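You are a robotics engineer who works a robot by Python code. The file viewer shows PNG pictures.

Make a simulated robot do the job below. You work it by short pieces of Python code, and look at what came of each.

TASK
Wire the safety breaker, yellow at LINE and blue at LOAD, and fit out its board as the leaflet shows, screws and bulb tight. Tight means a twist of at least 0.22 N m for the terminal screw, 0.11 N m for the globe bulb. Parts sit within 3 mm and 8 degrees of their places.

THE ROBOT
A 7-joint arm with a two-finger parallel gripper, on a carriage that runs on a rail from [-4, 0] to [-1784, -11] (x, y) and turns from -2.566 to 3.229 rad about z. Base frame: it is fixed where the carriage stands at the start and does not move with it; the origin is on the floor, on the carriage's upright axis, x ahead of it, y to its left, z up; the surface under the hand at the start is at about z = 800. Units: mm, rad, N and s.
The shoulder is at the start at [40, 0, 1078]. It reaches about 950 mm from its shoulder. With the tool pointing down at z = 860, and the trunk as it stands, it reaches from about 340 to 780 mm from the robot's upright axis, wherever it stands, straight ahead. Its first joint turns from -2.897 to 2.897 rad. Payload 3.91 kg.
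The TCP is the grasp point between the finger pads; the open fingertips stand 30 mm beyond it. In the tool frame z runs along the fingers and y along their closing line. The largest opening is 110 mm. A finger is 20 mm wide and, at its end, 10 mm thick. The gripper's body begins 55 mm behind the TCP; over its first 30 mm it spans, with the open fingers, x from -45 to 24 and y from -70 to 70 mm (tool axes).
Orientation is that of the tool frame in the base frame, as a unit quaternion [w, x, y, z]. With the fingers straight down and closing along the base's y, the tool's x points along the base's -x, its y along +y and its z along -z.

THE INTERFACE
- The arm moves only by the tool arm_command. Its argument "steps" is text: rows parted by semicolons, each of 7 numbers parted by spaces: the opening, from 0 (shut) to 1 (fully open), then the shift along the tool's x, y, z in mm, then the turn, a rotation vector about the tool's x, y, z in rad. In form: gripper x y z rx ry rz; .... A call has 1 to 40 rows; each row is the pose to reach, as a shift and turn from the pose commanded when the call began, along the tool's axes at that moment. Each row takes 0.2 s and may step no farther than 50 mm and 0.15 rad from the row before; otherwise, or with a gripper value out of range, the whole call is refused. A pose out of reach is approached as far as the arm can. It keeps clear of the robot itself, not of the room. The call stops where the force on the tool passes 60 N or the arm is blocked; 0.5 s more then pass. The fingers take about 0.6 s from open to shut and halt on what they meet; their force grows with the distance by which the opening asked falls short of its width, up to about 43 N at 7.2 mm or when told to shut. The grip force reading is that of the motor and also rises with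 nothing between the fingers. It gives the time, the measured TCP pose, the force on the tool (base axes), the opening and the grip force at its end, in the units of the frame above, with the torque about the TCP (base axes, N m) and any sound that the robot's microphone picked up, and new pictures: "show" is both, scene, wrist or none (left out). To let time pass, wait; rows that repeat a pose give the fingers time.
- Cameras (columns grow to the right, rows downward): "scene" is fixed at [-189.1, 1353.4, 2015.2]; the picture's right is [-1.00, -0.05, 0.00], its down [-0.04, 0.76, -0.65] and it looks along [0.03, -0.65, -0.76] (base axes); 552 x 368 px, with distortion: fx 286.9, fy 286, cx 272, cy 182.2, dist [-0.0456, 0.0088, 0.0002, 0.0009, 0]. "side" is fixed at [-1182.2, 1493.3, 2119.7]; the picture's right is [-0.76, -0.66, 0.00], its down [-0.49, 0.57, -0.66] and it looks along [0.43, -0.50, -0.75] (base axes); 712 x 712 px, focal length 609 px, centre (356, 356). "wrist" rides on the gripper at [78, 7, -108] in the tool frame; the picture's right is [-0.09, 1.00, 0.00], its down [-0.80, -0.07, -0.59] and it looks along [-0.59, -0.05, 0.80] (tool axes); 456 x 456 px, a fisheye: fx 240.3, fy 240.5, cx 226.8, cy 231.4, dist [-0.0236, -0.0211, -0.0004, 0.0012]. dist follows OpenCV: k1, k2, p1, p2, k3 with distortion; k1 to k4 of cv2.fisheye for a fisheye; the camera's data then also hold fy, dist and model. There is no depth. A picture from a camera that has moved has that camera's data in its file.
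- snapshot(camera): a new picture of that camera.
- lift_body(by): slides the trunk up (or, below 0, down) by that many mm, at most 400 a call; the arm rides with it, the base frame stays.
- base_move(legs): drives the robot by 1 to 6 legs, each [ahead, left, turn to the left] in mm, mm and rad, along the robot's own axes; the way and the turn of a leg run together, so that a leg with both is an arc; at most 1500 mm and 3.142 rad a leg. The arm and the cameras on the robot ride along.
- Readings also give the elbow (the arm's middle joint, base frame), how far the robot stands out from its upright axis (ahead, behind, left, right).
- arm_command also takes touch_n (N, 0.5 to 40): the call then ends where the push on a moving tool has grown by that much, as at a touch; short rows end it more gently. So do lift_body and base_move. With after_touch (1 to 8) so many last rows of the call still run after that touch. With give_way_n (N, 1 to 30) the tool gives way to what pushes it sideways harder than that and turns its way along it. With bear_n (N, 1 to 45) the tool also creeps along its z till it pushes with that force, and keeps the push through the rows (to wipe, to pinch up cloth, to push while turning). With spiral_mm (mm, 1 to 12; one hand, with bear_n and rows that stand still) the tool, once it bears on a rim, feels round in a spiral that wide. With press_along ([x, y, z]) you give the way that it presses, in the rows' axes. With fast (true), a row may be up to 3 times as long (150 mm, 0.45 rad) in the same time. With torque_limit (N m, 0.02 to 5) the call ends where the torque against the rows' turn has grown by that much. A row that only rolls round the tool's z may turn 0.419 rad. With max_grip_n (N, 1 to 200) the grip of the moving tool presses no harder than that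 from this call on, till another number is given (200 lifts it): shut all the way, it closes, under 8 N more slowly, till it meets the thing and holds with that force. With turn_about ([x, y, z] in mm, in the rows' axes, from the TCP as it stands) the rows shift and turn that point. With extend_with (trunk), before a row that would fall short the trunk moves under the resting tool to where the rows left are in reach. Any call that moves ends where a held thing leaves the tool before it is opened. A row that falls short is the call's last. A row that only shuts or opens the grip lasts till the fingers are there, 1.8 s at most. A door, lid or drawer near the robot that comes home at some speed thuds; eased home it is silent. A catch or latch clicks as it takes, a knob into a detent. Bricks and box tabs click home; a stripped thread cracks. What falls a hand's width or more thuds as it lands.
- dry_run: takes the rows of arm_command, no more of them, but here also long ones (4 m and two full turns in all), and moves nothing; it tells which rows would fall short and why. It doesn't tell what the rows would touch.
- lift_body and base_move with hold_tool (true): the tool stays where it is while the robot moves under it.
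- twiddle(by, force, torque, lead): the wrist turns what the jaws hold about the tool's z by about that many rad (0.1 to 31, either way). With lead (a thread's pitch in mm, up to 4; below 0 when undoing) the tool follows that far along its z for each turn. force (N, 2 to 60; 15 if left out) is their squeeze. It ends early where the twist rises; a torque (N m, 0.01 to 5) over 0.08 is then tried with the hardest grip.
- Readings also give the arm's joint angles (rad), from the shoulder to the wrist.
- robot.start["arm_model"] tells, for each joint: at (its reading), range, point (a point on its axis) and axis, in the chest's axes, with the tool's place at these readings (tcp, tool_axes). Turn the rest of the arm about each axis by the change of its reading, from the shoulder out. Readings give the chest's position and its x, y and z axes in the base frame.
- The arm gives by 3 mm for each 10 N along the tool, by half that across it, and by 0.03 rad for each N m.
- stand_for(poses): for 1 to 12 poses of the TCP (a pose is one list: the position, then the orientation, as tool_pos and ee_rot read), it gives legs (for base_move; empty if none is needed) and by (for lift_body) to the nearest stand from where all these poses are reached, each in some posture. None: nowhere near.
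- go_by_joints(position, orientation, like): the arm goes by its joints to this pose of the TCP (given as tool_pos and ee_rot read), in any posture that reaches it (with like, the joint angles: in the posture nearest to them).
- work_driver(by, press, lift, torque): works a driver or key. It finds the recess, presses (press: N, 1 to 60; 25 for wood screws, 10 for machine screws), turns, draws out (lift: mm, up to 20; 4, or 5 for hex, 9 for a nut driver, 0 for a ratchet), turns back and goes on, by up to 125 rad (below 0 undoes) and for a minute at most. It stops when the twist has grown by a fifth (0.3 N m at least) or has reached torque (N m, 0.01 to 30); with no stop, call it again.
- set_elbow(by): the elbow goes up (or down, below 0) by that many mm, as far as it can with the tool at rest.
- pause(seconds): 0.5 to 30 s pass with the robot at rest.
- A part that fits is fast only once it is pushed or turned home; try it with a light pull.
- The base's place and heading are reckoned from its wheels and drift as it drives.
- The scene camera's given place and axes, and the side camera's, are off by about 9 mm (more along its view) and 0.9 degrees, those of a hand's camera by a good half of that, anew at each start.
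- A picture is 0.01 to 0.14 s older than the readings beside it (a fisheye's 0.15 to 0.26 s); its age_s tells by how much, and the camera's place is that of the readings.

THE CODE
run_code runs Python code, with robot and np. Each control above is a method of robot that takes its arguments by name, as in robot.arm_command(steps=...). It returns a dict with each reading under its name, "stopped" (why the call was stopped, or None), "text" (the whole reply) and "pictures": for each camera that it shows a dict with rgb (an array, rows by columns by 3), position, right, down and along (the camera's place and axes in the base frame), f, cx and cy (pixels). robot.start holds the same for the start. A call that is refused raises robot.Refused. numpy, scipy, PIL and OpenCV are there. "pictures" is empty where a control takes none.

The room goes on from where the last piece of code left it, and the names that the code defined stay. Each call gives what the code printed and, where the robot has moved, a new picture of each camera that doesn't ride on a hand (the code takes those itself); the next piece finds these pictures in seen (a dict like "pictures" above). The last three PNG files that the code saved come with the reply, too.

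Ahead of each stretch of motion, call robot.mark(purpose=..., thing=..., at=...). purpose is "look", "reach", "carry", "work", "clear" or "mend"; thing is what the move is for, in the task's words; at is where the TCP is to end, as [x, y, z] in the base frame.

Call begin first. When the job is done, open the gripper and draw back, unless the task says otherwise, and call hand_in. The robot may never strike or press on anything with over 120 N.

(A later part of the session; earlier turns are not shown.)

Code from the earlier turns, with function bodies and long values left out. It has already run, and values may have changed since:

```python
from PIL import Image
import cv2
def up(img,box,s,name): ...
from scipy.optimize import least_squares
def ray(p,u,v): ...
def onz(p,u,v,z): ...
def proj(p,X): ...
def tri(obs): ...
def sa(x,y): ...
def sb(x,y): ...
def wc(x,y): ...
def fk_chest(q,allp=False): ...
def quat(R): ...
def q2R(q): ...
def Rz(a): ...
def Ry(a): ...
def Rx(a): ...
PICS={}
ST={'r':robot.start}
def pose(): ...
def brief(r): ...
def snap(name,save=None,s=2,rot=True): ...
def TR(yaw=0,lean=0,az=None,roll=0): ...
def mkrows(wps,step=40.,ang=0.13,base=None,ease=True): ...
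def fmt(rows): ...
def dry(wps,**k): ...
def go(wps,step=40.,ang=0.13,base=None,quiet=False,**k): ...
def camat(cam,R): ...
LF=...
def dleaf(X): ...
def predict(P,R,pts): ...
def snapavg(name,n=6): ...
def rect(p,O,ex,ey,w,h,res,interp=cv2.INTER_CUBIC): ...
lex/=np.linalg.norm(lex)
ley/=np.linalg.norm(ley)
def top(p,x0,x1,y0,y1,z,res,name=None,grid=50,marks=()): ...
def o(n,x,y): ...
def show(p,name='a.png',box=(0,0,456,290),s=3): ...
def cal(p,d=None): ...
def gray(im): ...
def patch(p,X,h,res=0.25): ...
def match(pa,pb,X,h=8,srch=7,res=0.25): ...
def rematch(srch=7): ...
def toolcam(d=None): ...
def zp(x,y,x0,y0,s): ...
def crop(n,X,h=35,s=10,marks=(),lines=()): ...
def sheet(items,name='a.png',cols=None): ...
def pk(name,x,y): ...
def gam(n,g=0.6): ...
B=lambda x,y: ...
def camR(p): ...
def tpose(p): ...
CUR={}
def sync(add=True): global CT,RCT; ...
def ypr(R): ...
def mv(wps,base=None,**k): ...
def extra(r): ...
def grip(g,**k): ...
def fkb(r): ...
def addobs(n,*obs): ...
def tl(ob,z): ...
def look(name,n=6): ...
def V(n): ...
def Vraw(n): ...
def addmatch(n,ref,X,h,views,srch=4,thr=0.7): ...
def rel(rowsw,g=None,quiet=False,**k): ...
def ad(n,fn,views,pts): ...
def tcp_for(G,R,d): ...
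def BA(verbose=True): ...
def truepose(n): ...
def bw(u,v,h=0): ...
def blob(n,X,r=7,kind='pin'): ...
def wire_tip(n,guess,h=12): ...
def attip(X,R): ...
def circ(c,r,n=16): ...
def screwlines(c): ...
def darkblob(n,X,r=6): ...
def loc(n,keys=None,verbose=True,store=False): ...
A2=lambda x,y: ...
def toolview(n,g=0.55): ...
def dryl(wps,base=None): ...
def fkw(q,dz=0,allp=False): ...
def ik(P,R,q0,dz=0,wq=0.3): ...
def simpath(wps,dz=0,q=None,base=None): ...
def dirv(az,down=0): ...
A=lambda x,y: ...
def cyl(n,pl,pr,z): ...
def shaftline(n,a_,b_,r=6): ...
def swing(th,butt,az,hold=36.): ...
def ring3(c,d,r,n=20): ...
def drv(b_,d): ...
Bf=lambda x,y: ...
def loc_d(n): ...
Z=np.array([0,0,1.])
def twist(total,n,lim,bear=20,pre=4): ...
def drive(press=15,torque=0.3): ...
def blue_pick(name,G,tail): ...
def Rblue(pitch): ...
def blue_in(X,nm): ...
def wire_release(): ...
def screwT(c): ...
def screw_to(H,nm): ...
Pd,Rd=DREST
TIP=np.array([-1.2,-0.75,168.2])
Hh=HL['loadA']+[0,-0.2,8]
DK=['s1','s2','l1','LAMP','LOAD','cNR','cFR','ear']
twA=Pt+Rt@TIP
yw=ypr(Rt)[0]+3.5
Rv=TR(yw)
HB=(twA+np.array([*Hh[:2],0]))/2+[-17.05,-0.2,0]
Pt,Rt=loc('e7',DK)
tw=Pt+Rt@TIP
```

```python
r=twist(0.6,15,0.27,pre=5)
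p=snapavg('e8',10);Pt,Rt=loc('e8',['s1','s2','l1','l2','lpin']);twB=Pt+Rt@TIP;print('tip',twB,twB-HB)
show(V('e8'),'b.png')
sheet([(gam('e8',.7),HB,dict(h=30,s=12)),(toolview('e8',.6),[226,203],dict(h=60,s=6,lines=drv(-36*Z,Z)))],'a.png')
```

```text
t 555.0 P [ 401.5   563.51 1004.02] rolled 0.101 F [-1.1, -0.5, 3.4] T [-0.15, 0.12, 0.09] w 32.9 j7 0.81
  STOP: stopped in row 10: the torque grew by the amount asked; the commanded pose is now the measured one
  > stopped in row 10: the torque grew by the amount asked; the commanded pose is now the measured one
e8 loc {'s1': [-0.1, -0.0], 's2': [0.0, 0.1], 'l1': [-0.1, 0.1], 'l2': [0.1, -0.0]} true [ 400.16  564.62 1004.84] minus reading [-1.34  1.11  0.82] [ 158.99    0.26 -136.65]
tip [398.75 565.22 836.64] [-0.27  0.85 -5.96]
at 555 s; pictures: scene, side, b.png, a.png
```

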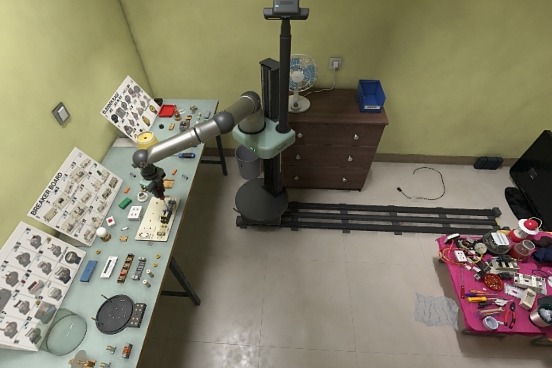

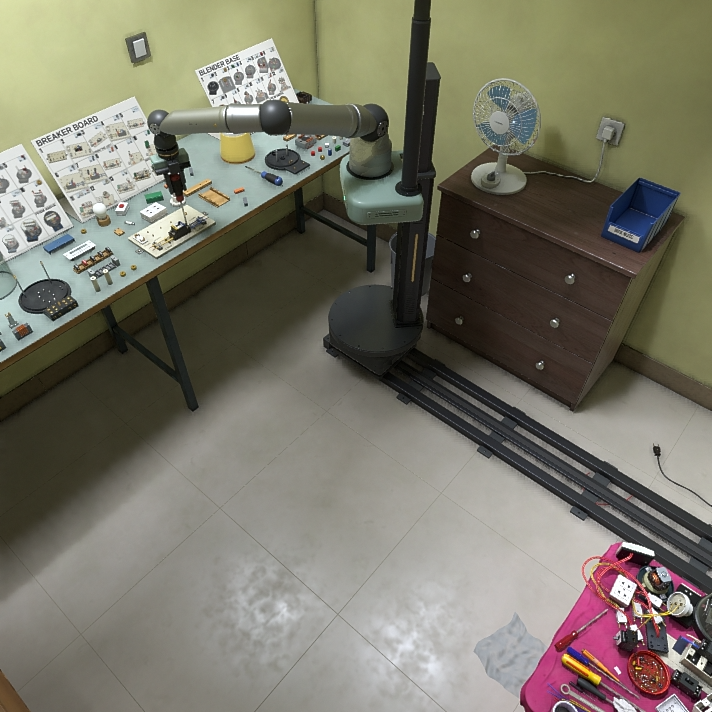

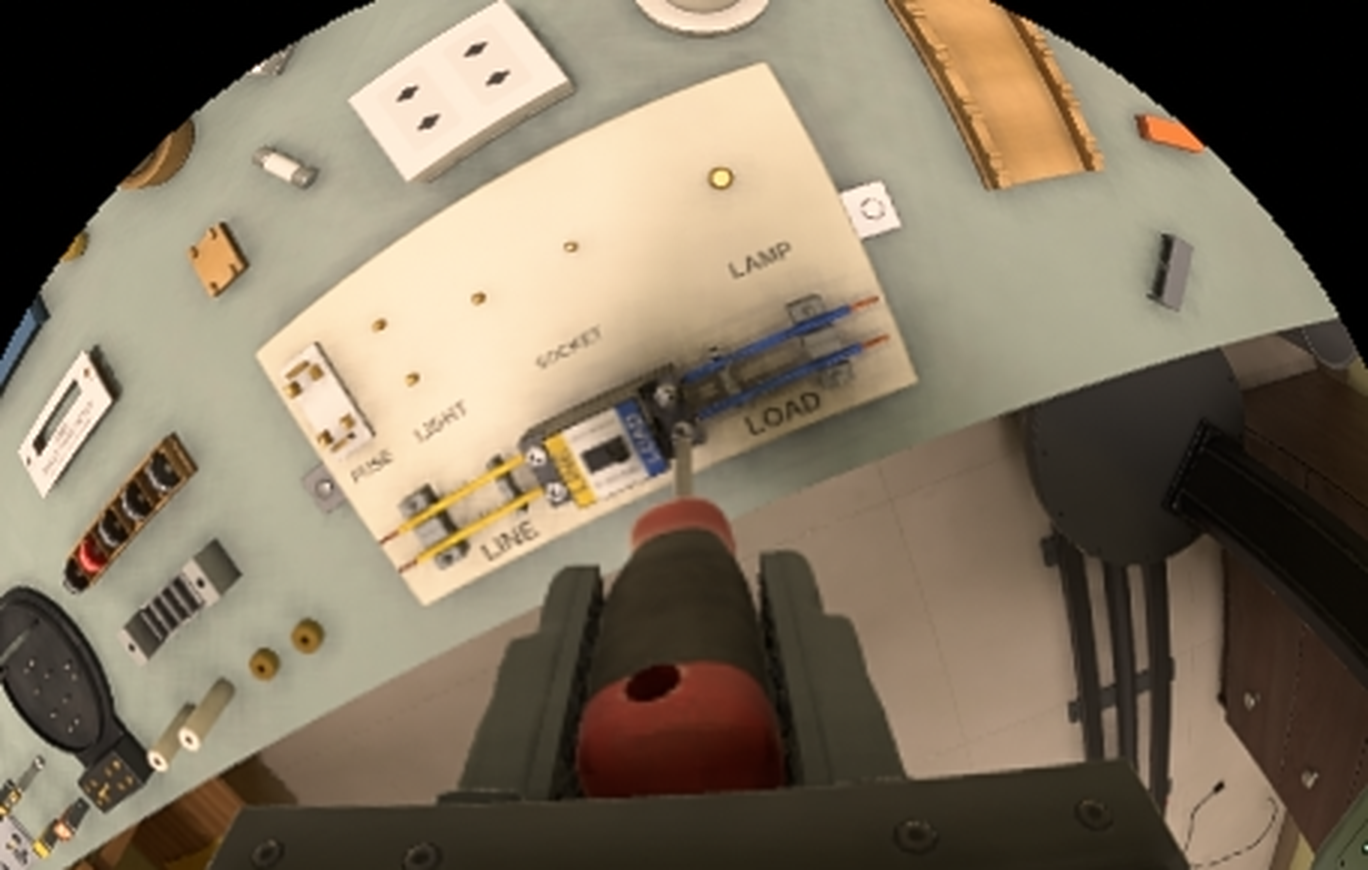

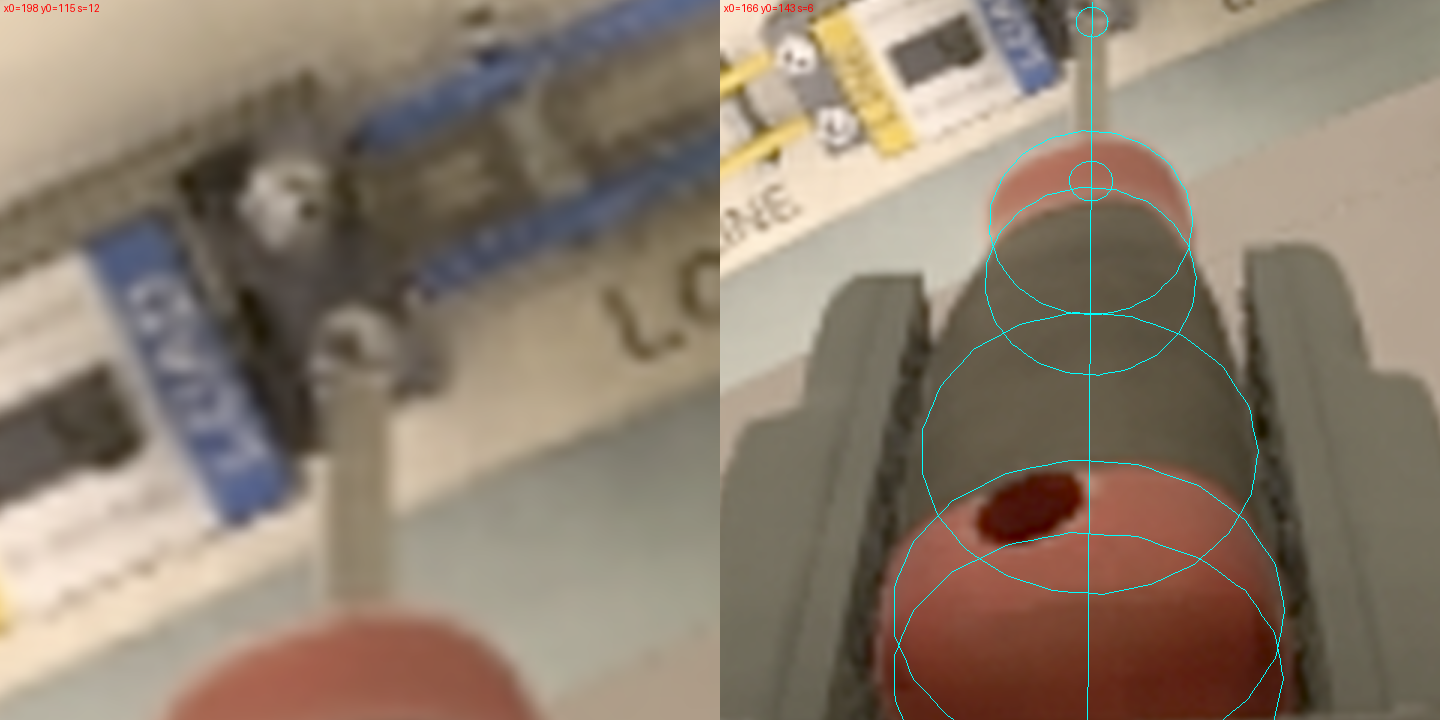

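```python
Pt,Rt=CUR['p']
Ra=TR(192.3,87.0,12.3);Ta=Pd+[0,0,0.3]
robot.mark(purpose='carry',thing='screwdriver',at=Ta.tolist())
R0_=Rz(np.radians(3))@Rt
wps=[(Pt,R0_),(Pt+[0,0,16],R0_,None,8),attip([412,555,882],TR(164,6,30)),attip([480,495,895],TR(176,42,22)),attip([522,448,868],TR(188,74,15)),(Ta+[0,0,22],Ra),(Ta+[0,0,6],Ra,None,8)]
simpath(wps)
rows,_=mkrows(wps,base=CUR['p'],ang=0.12);print(len(rows),robot.dry_run(steps=fmt(rows))['text'])
mv(wps,ang=0.12)
p=look('e9');Pt,Rt=loc_d('e9');print(Pt-Ta,ST['r']['joint angles']);show(V('e9'))
```

```text
[ 400.16  564.62 1004.84] q [-0.64  1.18 -1.15  1.18 -2.1  -1.37  0.76] err 0.0 elbow [  93.  383. 1264.] wrist [ 401.  565. 1210.]
[ 400.16  564.62 1020.84] q [-0.64  1.16 -1.16  1.17 -2.11 -1.4   0.77] err 0.0 elbow [  93.  380. 1270.] wrist [ 401.  565. 1226.]
[ 397.72  545.16 1049.31] q [-0.74  1.08 -1.22  1.34 -2.12 -1.28  0.66] err 0.0 elbow [  59.  372. 1300.] wrist [ 379.  534. 1253.]
[ 376.61  451.93 1020.5 ] q [-1.16  1.04 -1.33  2.1  -1.44 -0.47 -0.25] err 0.0 elbow [ -78.  348. 1317.] wrist [ 249.  401. 1173.]
[366.35 405.37 915.42] q [-1.49  1.98 -1.29  2.24 -0.51 -0.39 -0.47] err 0.0 elbow [-183.  305.  971.] wrist [176. 354. 972.]
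[362.34 400.05 837.39] q [-1.52  2.06 -1.05  2.03 -1.49  0.16  0.59] err 0.0 elbow [-181.  284.  938.] wrist [162. 356. 848.]
[362.34 400.05 821.39] q [-1.48  2.03 -1.01  2.   -1.43  0.23  0.51] err 0.0 elbow [-176.  294.  945.] wrist [162. 356. 832.]
21 every row is in reach
t 560.0 P [362.46 400.84 820.48] err [ 0.13  0.78 -0.91] rot err [ 2.63  0.65 -3.06] ypr [-168.02   87.     12.13] F [0.8, 0.2, -1.0] T [-0.02, 0.05, -0.01] w 32.4 gf 42.6
e9 7 true [362.04 400.34 820.2 ] [-168.27   86.86   12.03]
[-0.3   0.29  4.81] [-0.798, 1.403, -0.424, 2.004, -1.925, 1.183, 0.365]
at 560 s; pictures: scene, side, a.png
```

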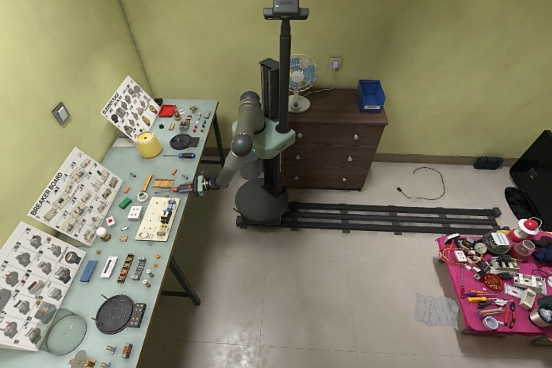

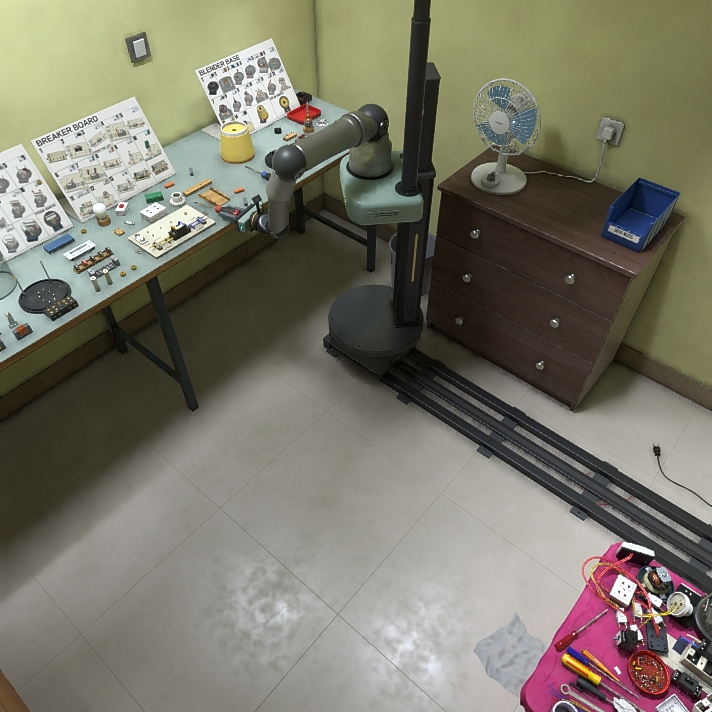

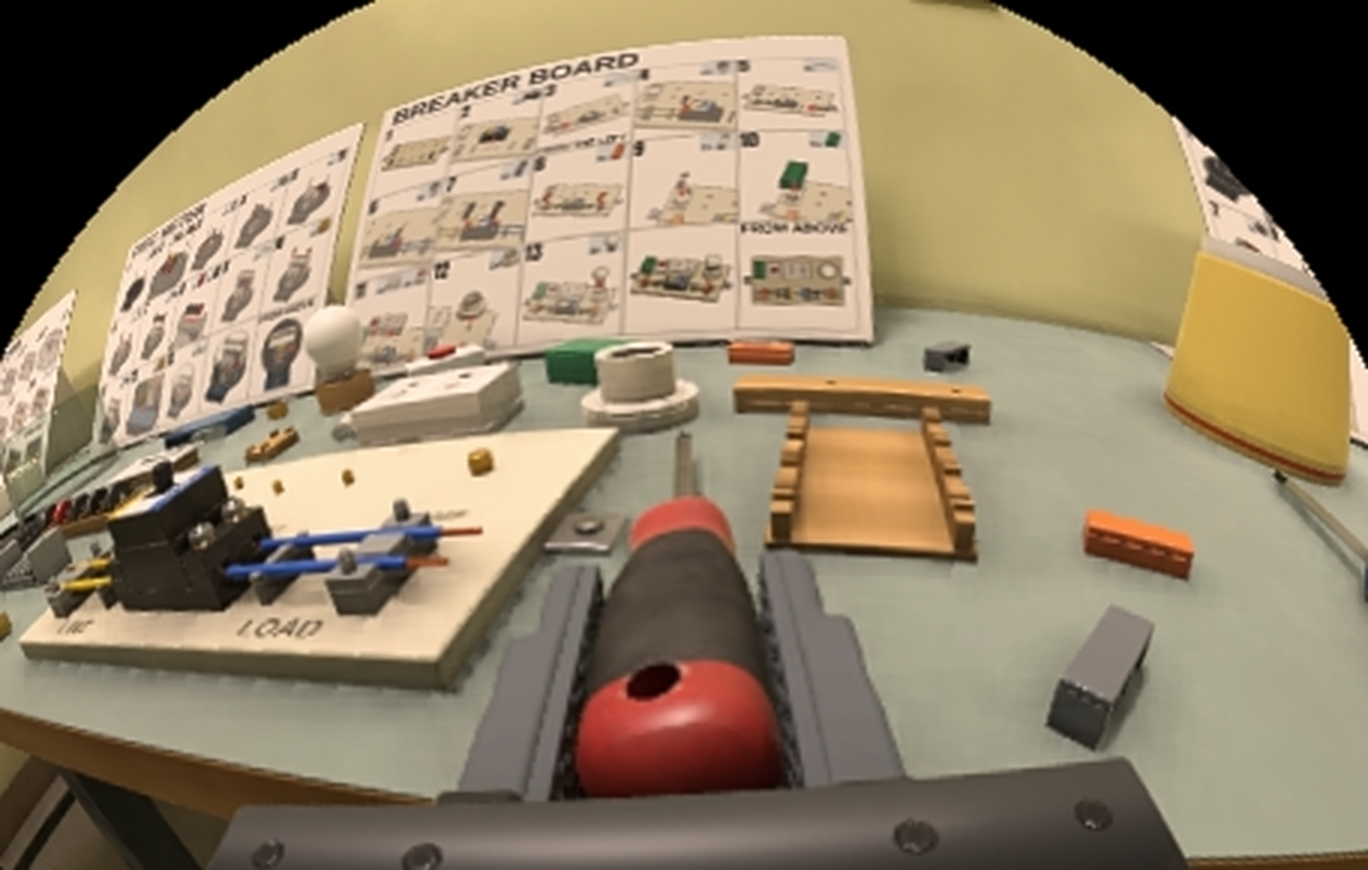

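```python
mv([(Pt+[0.3,-0.3,-3],Rt),(Pt+[0.3,-0.3,-7.5],Rt,None,1.5)],touch_n=2.5)
robot.mark(purpose='reach',thing='screwdriver',at=[371,402,835])
grip(0.44)
p=look('e10');Pt,Rt=loc_d('e10')
butt1=np.array([327.0,392.5,816.9]);AZ=12.2
ths=np.linspace(87.2,8,19)[1:]
wps=[(swing(th,butt1,AZ)[0]+[0,0,2.5*np.sin(np.pi*(th-8)/79.2)],swing(th,butt1,AZ)[1],0.48) for th in ths]
wps[-1]=(wps[-1][0],wps[-1][1],0.44)
print(wps[0][0],wps[-1][0],butt1+47*dirv(AZ,2.8)-21*wps[-1][1][:,2])
rows,_=mkrows(wps,base=CUR['p']);print(len(rows),robot.dry_run(steps=fmt(rows))['text'])
sheet([(gam('e10',.8),[226,203],dict(h=66,s=6,lines=drv(butt1,dirv(AZ,2.9))))],'a.png')
```

```text
t 561.9 P [361.42 399.54 817.48] err [-0.92 -0.5   4.78] rot err [-0.77 -0.67  1.05] ypr [-168.16   86.89   12.09] F [0.0, 0.1, 0.6] T [0.02, -0.01, -0.02] w 32.4 gf 42.5
  STOP: stopped in row 4: the force on the tool changed by as much as was asked; the commanded pose now lies on the row's line, as far along as the tool got
  > stopped in row 4: the force on the tool changed by as much as was asked; the commanded pose now lies on the row's line, as far along as the tool got
t 562.4 P [361.32 399.55 817.37] ypr [-168.15   86.89   12.09] F [-0.3, 0.4, -0.5] T [0.02, -0.02, -0.03] w 48.1 gf 0.1
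  > mean force: [0.01, 0.03, -0.28]
e10 8 true [361.75 400.03 816.38] [-168.19   86.8    12.07]
[361.39 399.94 818.18] [370.27 401.85 834.74] [370.03 401.8  835.4 ]
18 every row is in reach
at 563 s; pictures: scene, side, a.png
```

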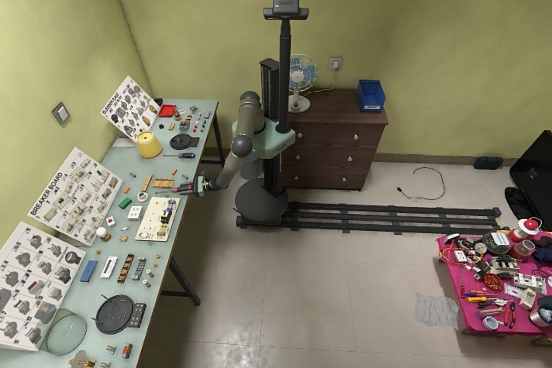

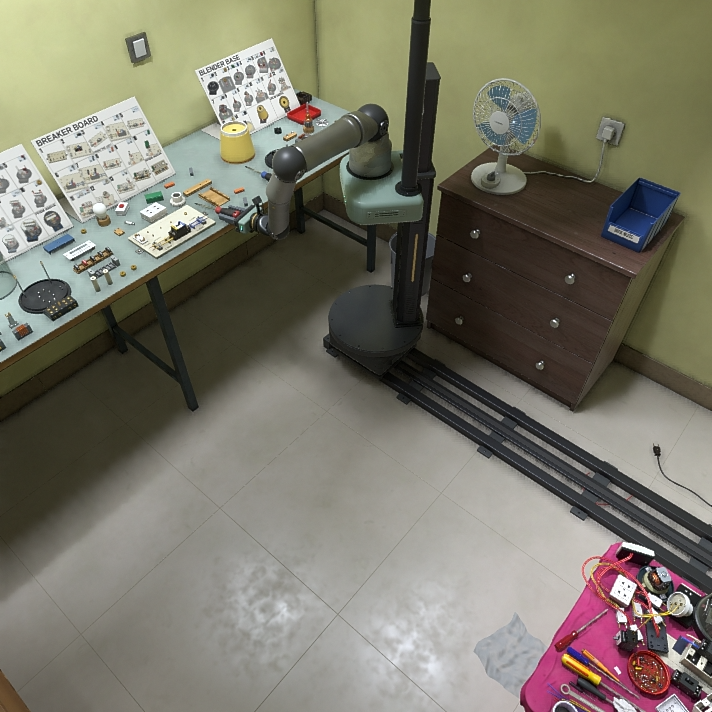

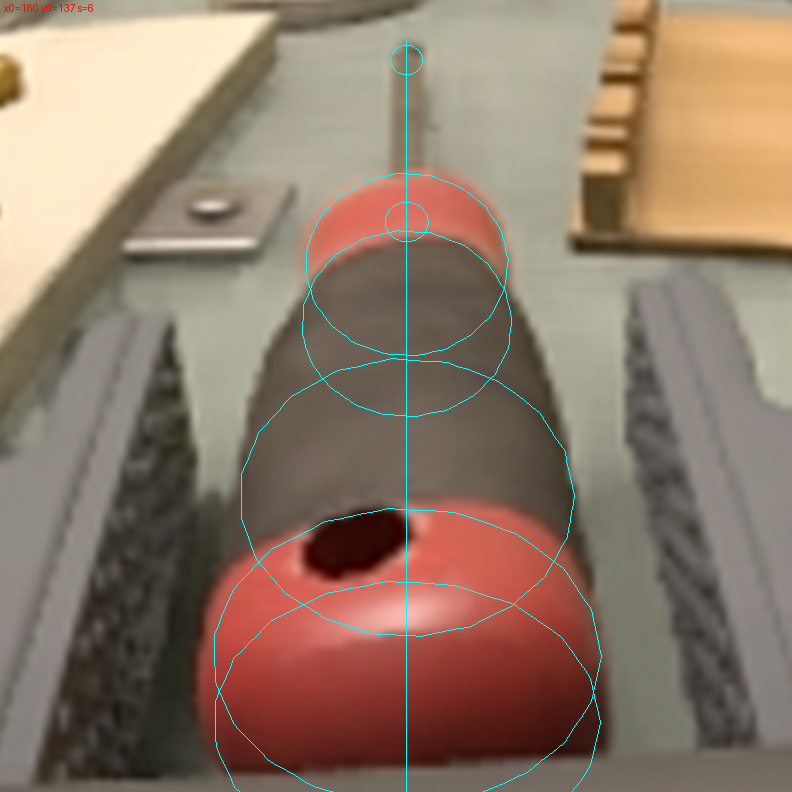

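```python
r=mv(wps,touch_n=8)
assert not r['stopped']
grip(0.15)
p=look('e11');Pt,Rt=loc('e11',['ear','cFR','LAMP','LOAD','cNR'])
d1=dirv(AZ,2.8);BT=Rt.T@(butt1-Pt);DT=Rt.T@d1;print(BT,DT)
butt0=np.array([441,211.8,816.9]);R1_=Rz(np.radians(2.2-AZ))@Rt;T1=butt0-R1_@BT
show(V('e11'),'b.png')
robot.mark(purpose='carry',thing='screwdriver',at=T1.tolist())
mv([(Pt+[1,-2,34],Rt,None,30),((Pt+T1)/2+[0,0,46],Rz(np.radians(-5))@Rt),(T1+[-4,6,30],R1_),(T1+[0,0,6],R1_,None,12)])
p=look('e12');Pt,Rt=loc('e12',['h1','h2','h3']);show(V('e12'))
print('butt',Pt+Rt@BT,'tip',Pt+Rt@(BT+204.2*DT))
```

```text
t 567.2 P [371.1  401.86 835.34] err [0.83 0.01 0.6 ] rot err [ 1.25 -2.4   3.37] ypr [-167.61    8.15   12.68] F [-0.3, 0.2, -1.2] T [-0.03, 0.02, 0.0] w 48.1 gf 0.0
t 567.9 P [370.99 401.94 835.09] ypr [-167.62    8.1    12.67] F [1.1, 0.6, -0.5] T [0.01, 0.04, -0.02] w 32.2 gf 42.8
  > mean force: [0.11, -0.31, 0.14]
e11 loc {'ear': [-0.0, 0.0], 'LAMP': [-0.1, 0.1], 'LOAD': [-0.0, -0.0], 'cNR': [0.3, -0.2]} true [370.87 401.68 834.52] minus reading [-0.11 -0.25 -0.57] [-167.6     8.1    12.65]
[-46.85  -0.45  11.14] [0.98 0.   0.19]
t 570.9 P [485.67 212.08 840.99] err [-0.12 -1.14  0.46] rot err [-1.77 -6.47 -3.49] ypr [-177.79    8.46    1.66] F [-0.5, -0.4, -1.2] T [-0.01, 0.03, 0.0] w 32.2 gf 43.0
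e12 loc {} true [485.58 212.35 841.28] minus reading [0. 0. 0.] [-177.8     8.47    1.83]
butt [440.9  211.07 823.36] tip [644.79 218.14 814.72]
at 571 s; pictures: scene, side, b.png, a.png
```

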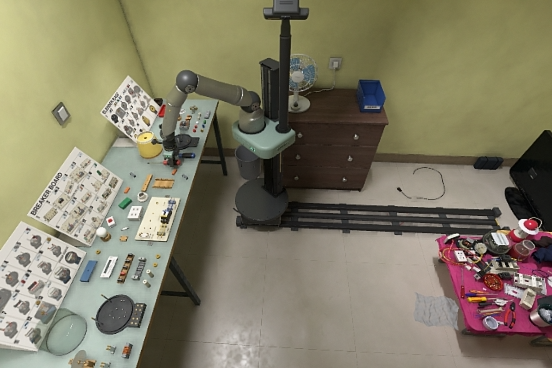

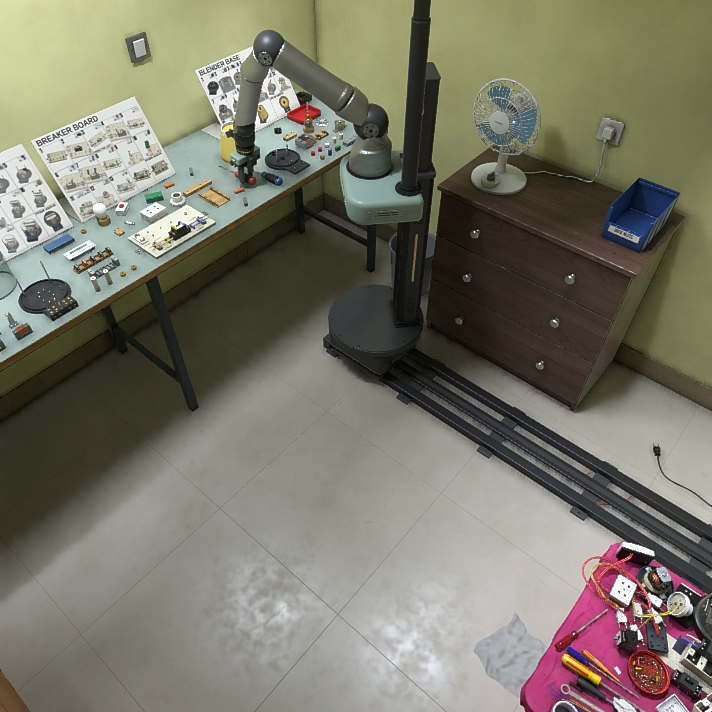

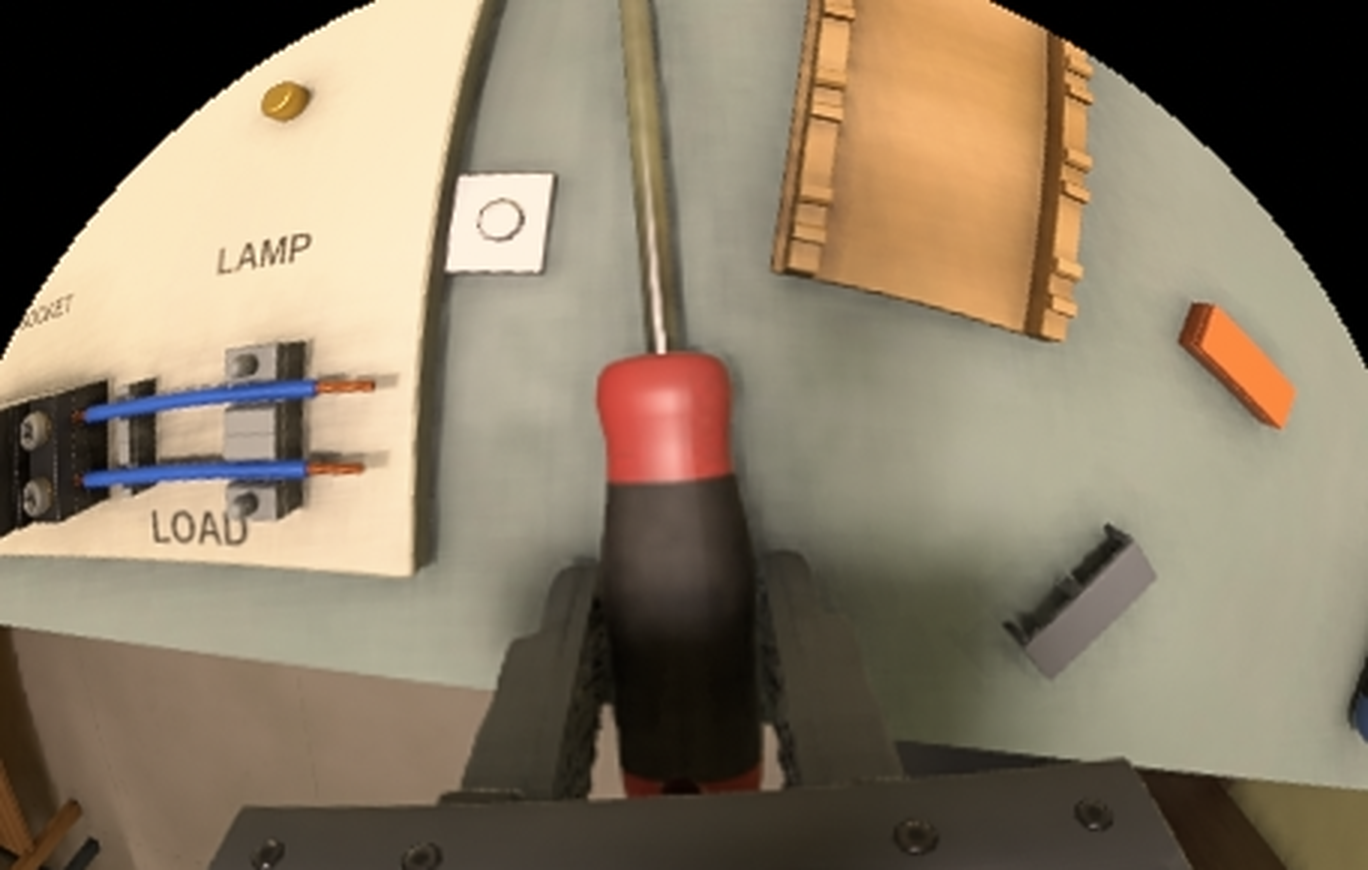

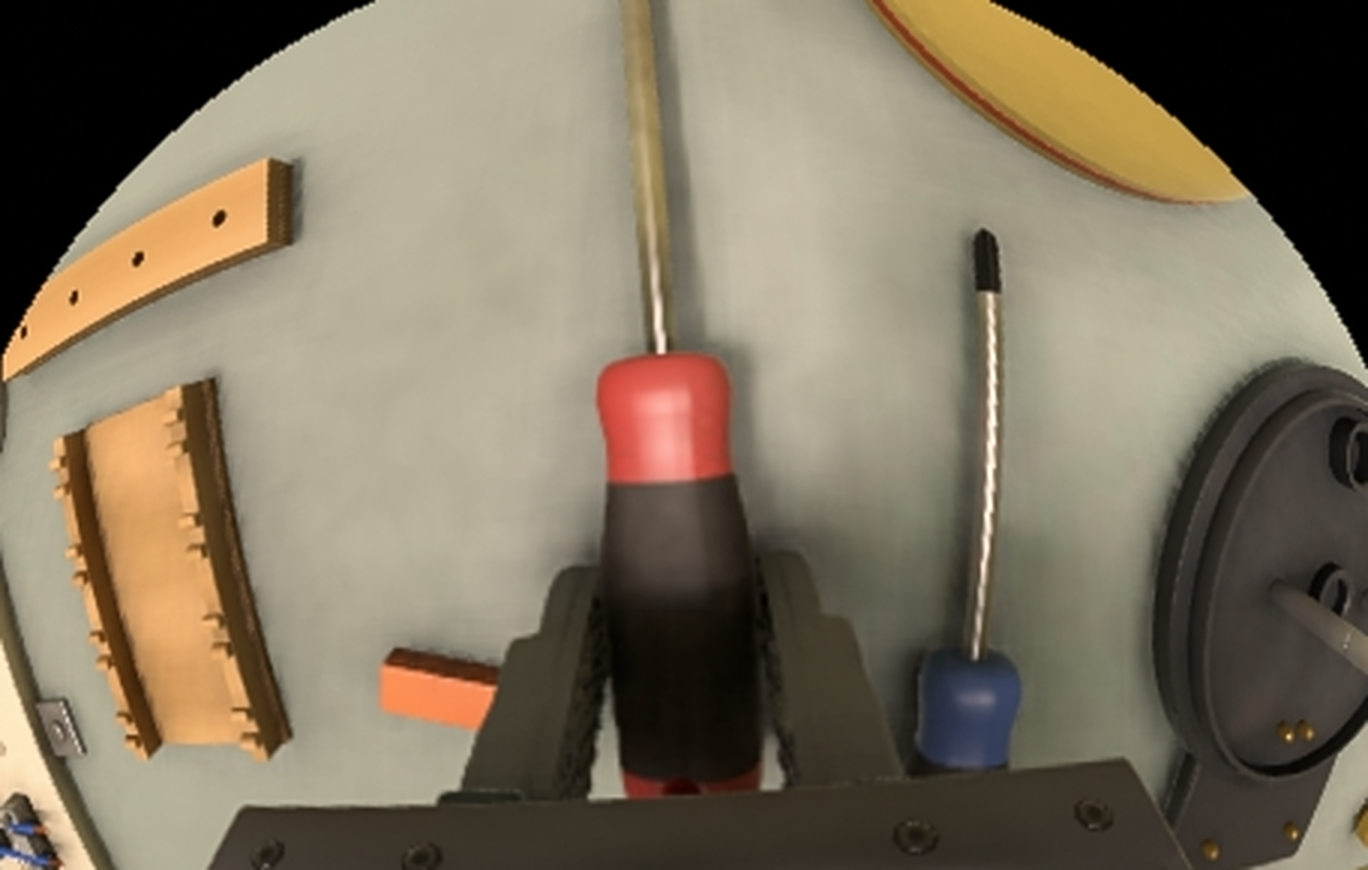

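```python
mv([(Pt+[0,0.5,-3.5],Rt),(Pt+[0,0.5,-10],Rt,None,2)],touch_n=2.5)
robot.mark(purpose='clear',thing='screwdriver',at=(Pt+[0,0,40]).tolist())
grip(0.40)
p=look('e13');loc('e13',['h1','h2','h3'])
C1=np.array([390,306,806.]);C2=np.array([698,313,806.])
vs=[n for n in PICS if n not in('tmp',)]
def seen_in(X,names=None,maxv=262):
    out=[]
    for n in names or vs:
        try:p=V(n)
        except Exception: continue
        u=proj(p,X);d=np.linalg.norm(X-p['position'])
        if 8<u[1]<maxv and np.hypot(u[0]-227,u[1]-231)<228 and (X-p['position'])@p['along']>0:out.append((round(d),n,u.round().tolist(),((X-p['position'])/d).round(2).tolist()))
    return sorted(out)
for X in(C1,C2):
    for o in seen_in(X)[:14]:print(o)
    print()
```

```text
t 572.9 P [485.13 213.31 834.3 ] err [-0.45  0.46  3.02] rot err [-0.9   0.42  0.59] ypr [-177.76    8.45    1.53] F [0.3, -1.0, 0.6] T [0.0, 0.04, 0.03] w 32.2 gf 42.7
  STOP: stopped in row 5: the force on the tool changed by as much as was asked; the commanded pose now lies on the row's line, as far along as the tool got
  > stopped in row 5: the force on the tool changed by as much as was asked; the commanded pose now lies on the row's line, as far along as the tool got
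t 573.5 P [486.26 213.5  834.07] ypr [-177.78    8.56    1.42] F [-0.3, 0.3, 0.9] T [-0.03, 0.02, -0.01] w 44.1 gf 0.0
  > mean force: [-0.18, -0.04, -0.01]
e13 loc {} true [486.27 213.59 834.05] minus reading [-0. -0.  0.] [-177.78    8.58    1.42]
(155, 'w2', [340.0, 126.0], [-0.43, 0.32, -0.84])
(164, 'w1', [333.0, 123.0], [-0.41, 0.32, -0.86])
(166, 'w11', [376.0, 126.0], [-0.56, 0.28, -0.78])
(171, 'b4', [352.0, 126.0], [-0.43, -0.26, -0.86])
(171, 'd5', [370.0, 219.0], [0.77, -0.36, -0.52])
(171, 'd6', [371.0, 219.0], [0.76, -0.37, -0.53])
(172, 'b3', [352.0, 125.0], [-0.43, -0.26, -0.87])
(172, 'd15', [371.0, 219.0], [0.76, -0.38, -0.53])
(172, 'e2', [371.0, 219.0], [0.76, -0.38, -0.53])
(173, 'e1', [370.0, 224.0], [0.75, -0.37, -0.55])
(173, 'e10', [371.0, 220.0], [0.76, -0.38, -0.53])
(173, 'w10', [371.0, 121.0], [-0.54, 0.27, -0.8])
(175, 'e9', [370.0, 224.0], [0.75, -0.37, -0.55])
(176, 'd14', [369.0, 224.0], [0.75, -0.37, -0.55])

(152, 'v5', [179.0, 121.0], [0.2, 0.15, -0.97])
(161, 'v4', [180.0, 119.0], [0.2, 0.13, -0.97])
(163, 'v2', [117.0, 70.0], [0.41, -0.13, -0.9])
(171, 'v1', [120.0, 74.0], [0.4, -0.11, -0.91])
(191, 's8', [157.0, 237.0], [0.33, 0.56, -0.76])
(201, 's7', [163.0, 231.0], [0.3, 0.55, -0.78])
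(219, 'u7', [34.0, 152.0], [0.73, 0.08, -0.68])
(221, 'u6', [39.0, 149.0], [0.72, 0.08, -0.69])
(239, 'u2', [18.0, 161.0], [0.78, 0.08, -0.62])
(243, 'u1', [22.0, 156.0], [0.77, 0.07, -0.64])
(261, 'w10', [7.0, 178.0], [0.82, 0.21, -0.53])
(426, 'o2', [74.0, 150.0], [0.65, -0.33, -0.68])
(451, 'd15', [314.0, 117.0], [0.97, -0.13, -0.2])
(451, 'd6', [315.0, 117.0], [0.97, -0.12, -0.2])
at 574 s; pictures: scene, side
```

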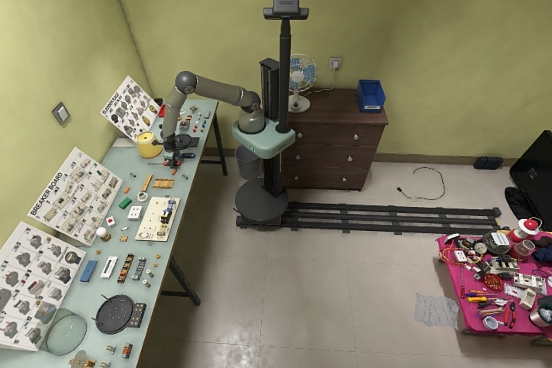

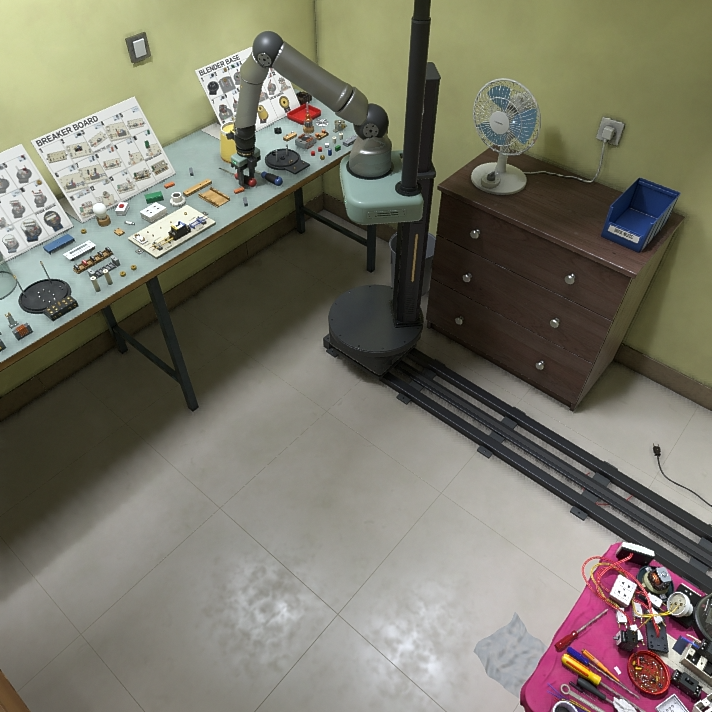

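```python
sheet([(gam(n,.6),C1,dict(h=32,s=7)) for n in('w2','b4','d15','e11','w11','e8')],'a.png',3)
sheet([(gam(n,.6),C2,dict(h=32,s=7)) for n in('v5','v2','s8','u7','u1','d15')],'b.png',3)
```

```text
at 574 s; pictures: a.png, b.png
```

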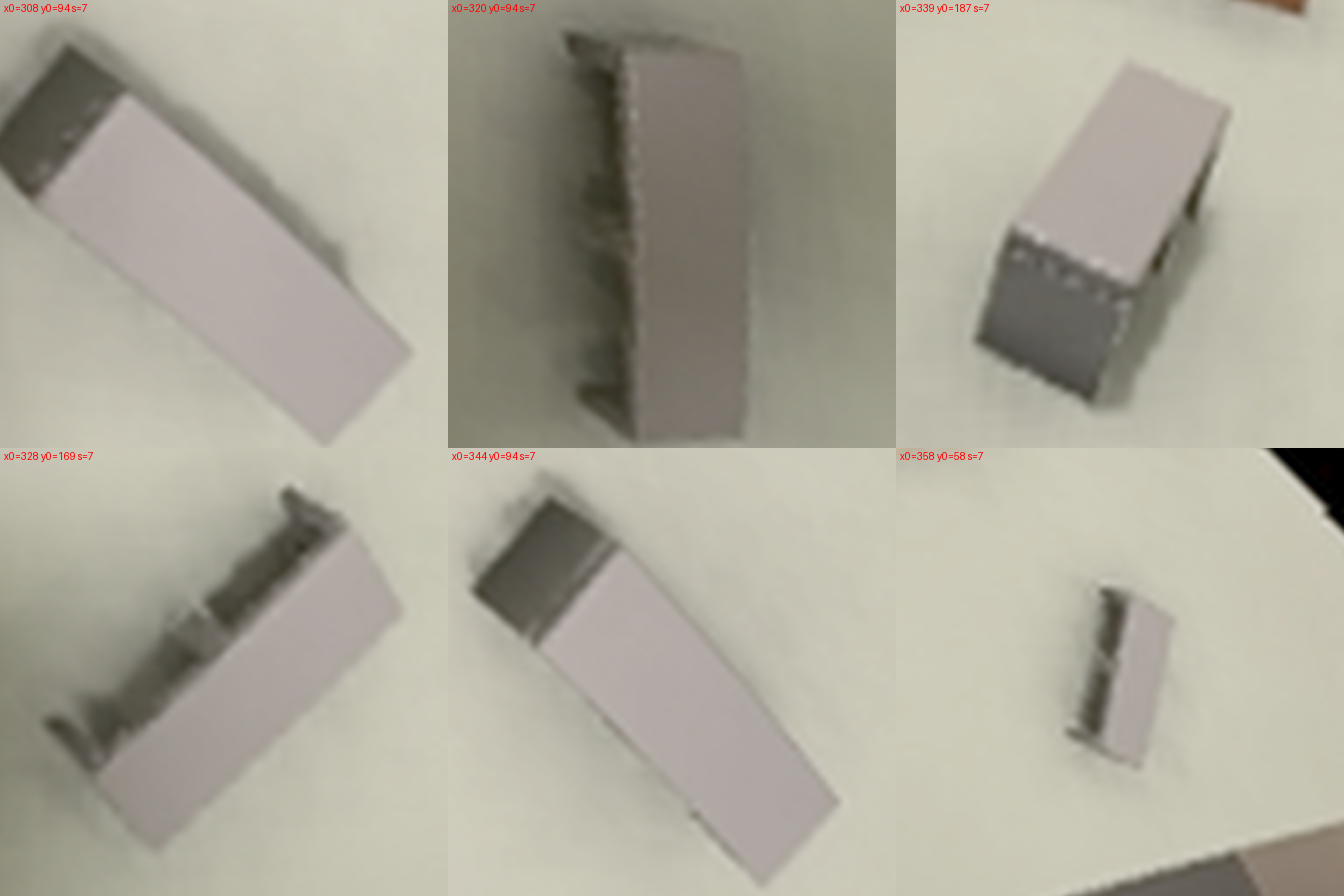

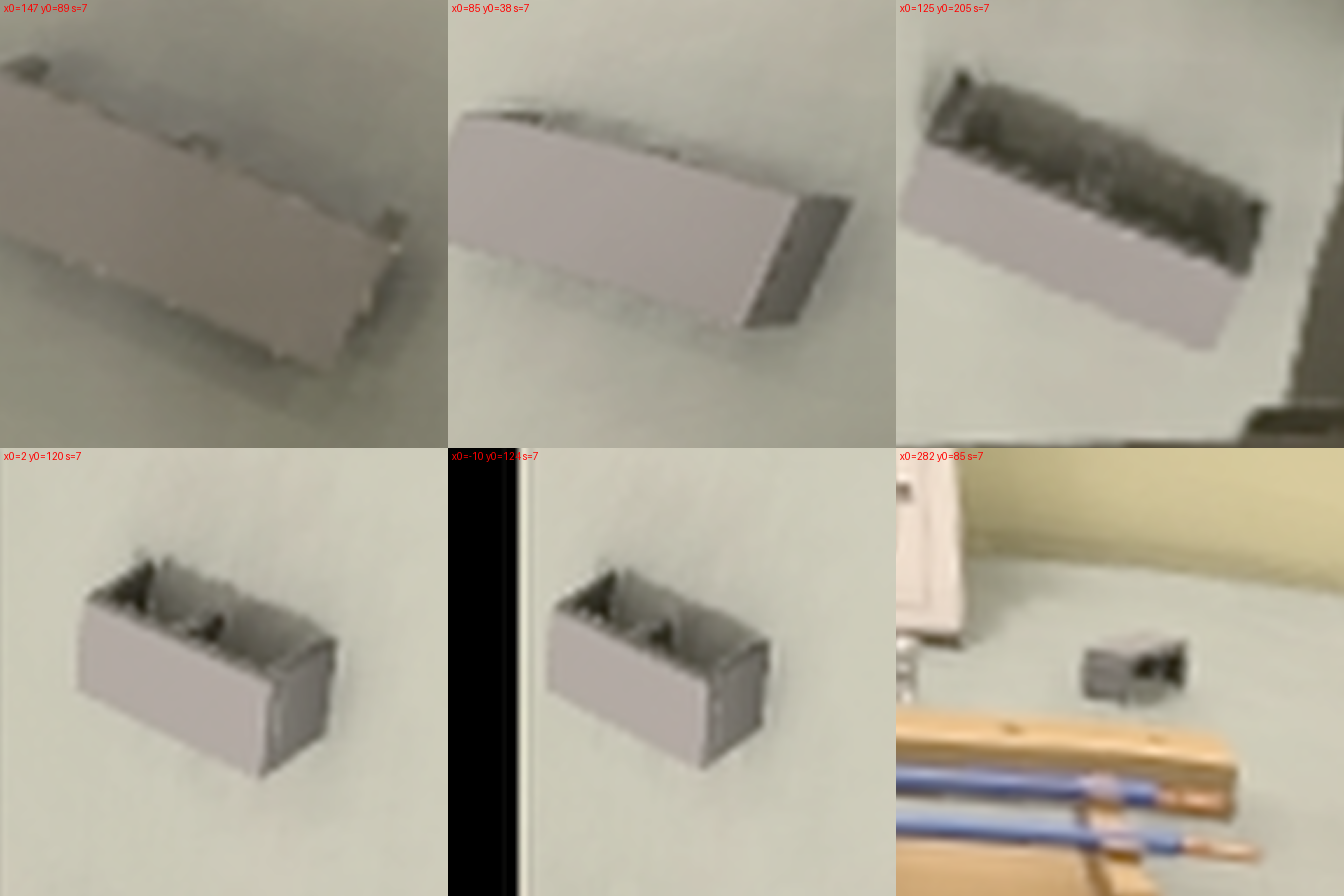

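```python
def rc(x,z=None):
    cx,cy,zt,a,L,W=x;u=np.array([np.cos(np.radians(a)),np.sin(np.radians(a)),0]);v=np.array([-u[1],u[0],0])
    c=np.array([cx,cy,zt if z is None else z]);return np.array([c+i*L/2*u+j*W/2*v for i,j in((1,1),(1,-1),(-1,-1),(-1,1))])
def boxl(x,zb=799.5):
    t=rc(x);b=rc(x,zb);return [list(t)+[t[0]],list(b)+[b[0]]]+[[t[i],b[i]] for i in range(4)]
def fitrect(obs,x0,bot=(),zb=799.5,fix=()):
    x0=np.array(x0,float);w=np.array([1e-3]*6)
    for i in fix:w[i]=100
    def res(x):
        o=[]
        for lst,z in((obs,None),(bot,zb)):
            for p,u,v in lst:
                d=proj(p,rc(x,z))-[u,v];o.append(d[np.argmin((d**2).sum(1))])
        return np.concatenate(o+[w*(x-x0)])
    s=least_squares(res,x0,loss='soft_l1',f_scale=0.7);print(s.x,'rms px',np.sqrt(np.mean(s.fun[:-6]**2)),'max',np.abs(s.fun[:-6]).max());return s.x
A=lambda x,y:pk('a.png',x,y);B=lambda x,y:pk('b.png',x,y)
o=[A(*q) for q in[(125,92),(35,203),(326,446),(412,352),(628,50),(740,57),(743,437),(636,440),(1131,60),(1230,108),(1135,283),(1015,225),(352,527),(403,608),(157,850),(97,773),(620,548),(537,646),(762,887),(840,801)]]
for q in o[8:12]:print(onz(*q,813))
X1=fitrect(o,[390,306,813,-30,39,13]);fitrect(o,X1,bot=[A(*q) for q in[(70,45),(977,340),(1094,402),(551,497),(473,590)]])
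o=[B(*q) for q in[(400,250),(327,372),(463,117),(800,197),(746,327),(927,143),(1246,277),(1214,351),(899,218),(87,600),(274,682),(262,777),(79,690),(553,609),(709,682),(704,768),(548,688)]]
for q in o[5:9]:print(onz(*q,813))
X2=fitrect(o,[698,313,813,-25,39,13])
```

```text
[411.18 300.95 813.  ]
[403.77 290.95 813.  ]
[372.16 312.3  813.  ]
[379.04 322.66 813.  ]
[391.26 307.61 813.72 -33.92  38.17  12.37] rms px 0.5612769028350092 max 1.1873032907497532
[391.18 307.61 813.65 -33.72  37.98  12.38] rms px 0.5731103545233098 max 1.289240796517447
[715.07 295.55 813.  ]
[683.16 315.7  813.  ]
[689.19 326.15 813.  ]
[721.88 305.16 813.  ]
[702.1  310.29 813.47 -32.41  38.2   12.28] rms px 0.3265809784994159 max 0.8856255441829717
at 574 s; pictures: none, as the robot has not moved
```

```python
p=PICS['l1'];O=LF['TL']-20*lex-10*ley
Image.fromarray(rect(p,O+90*lex+120*ley,lex,ley,165,90,0.115,cv2.INTER_LANCZOS4)).save('a.png')
Image.fromarray(rect(p,O+250*lex+200*ley,lex,ley,165,90,0.115,cv2.INTER_LANCZOS4)).save('b.png')
Image.fromarray(rect(p,O+245*lex+120*ley,lex,ley,165,90,0.115,cv2.INTER_LANCZOS4)).save('c.png')
```

```text
at 574 s; pictures: a.png, b.png, c.png
```

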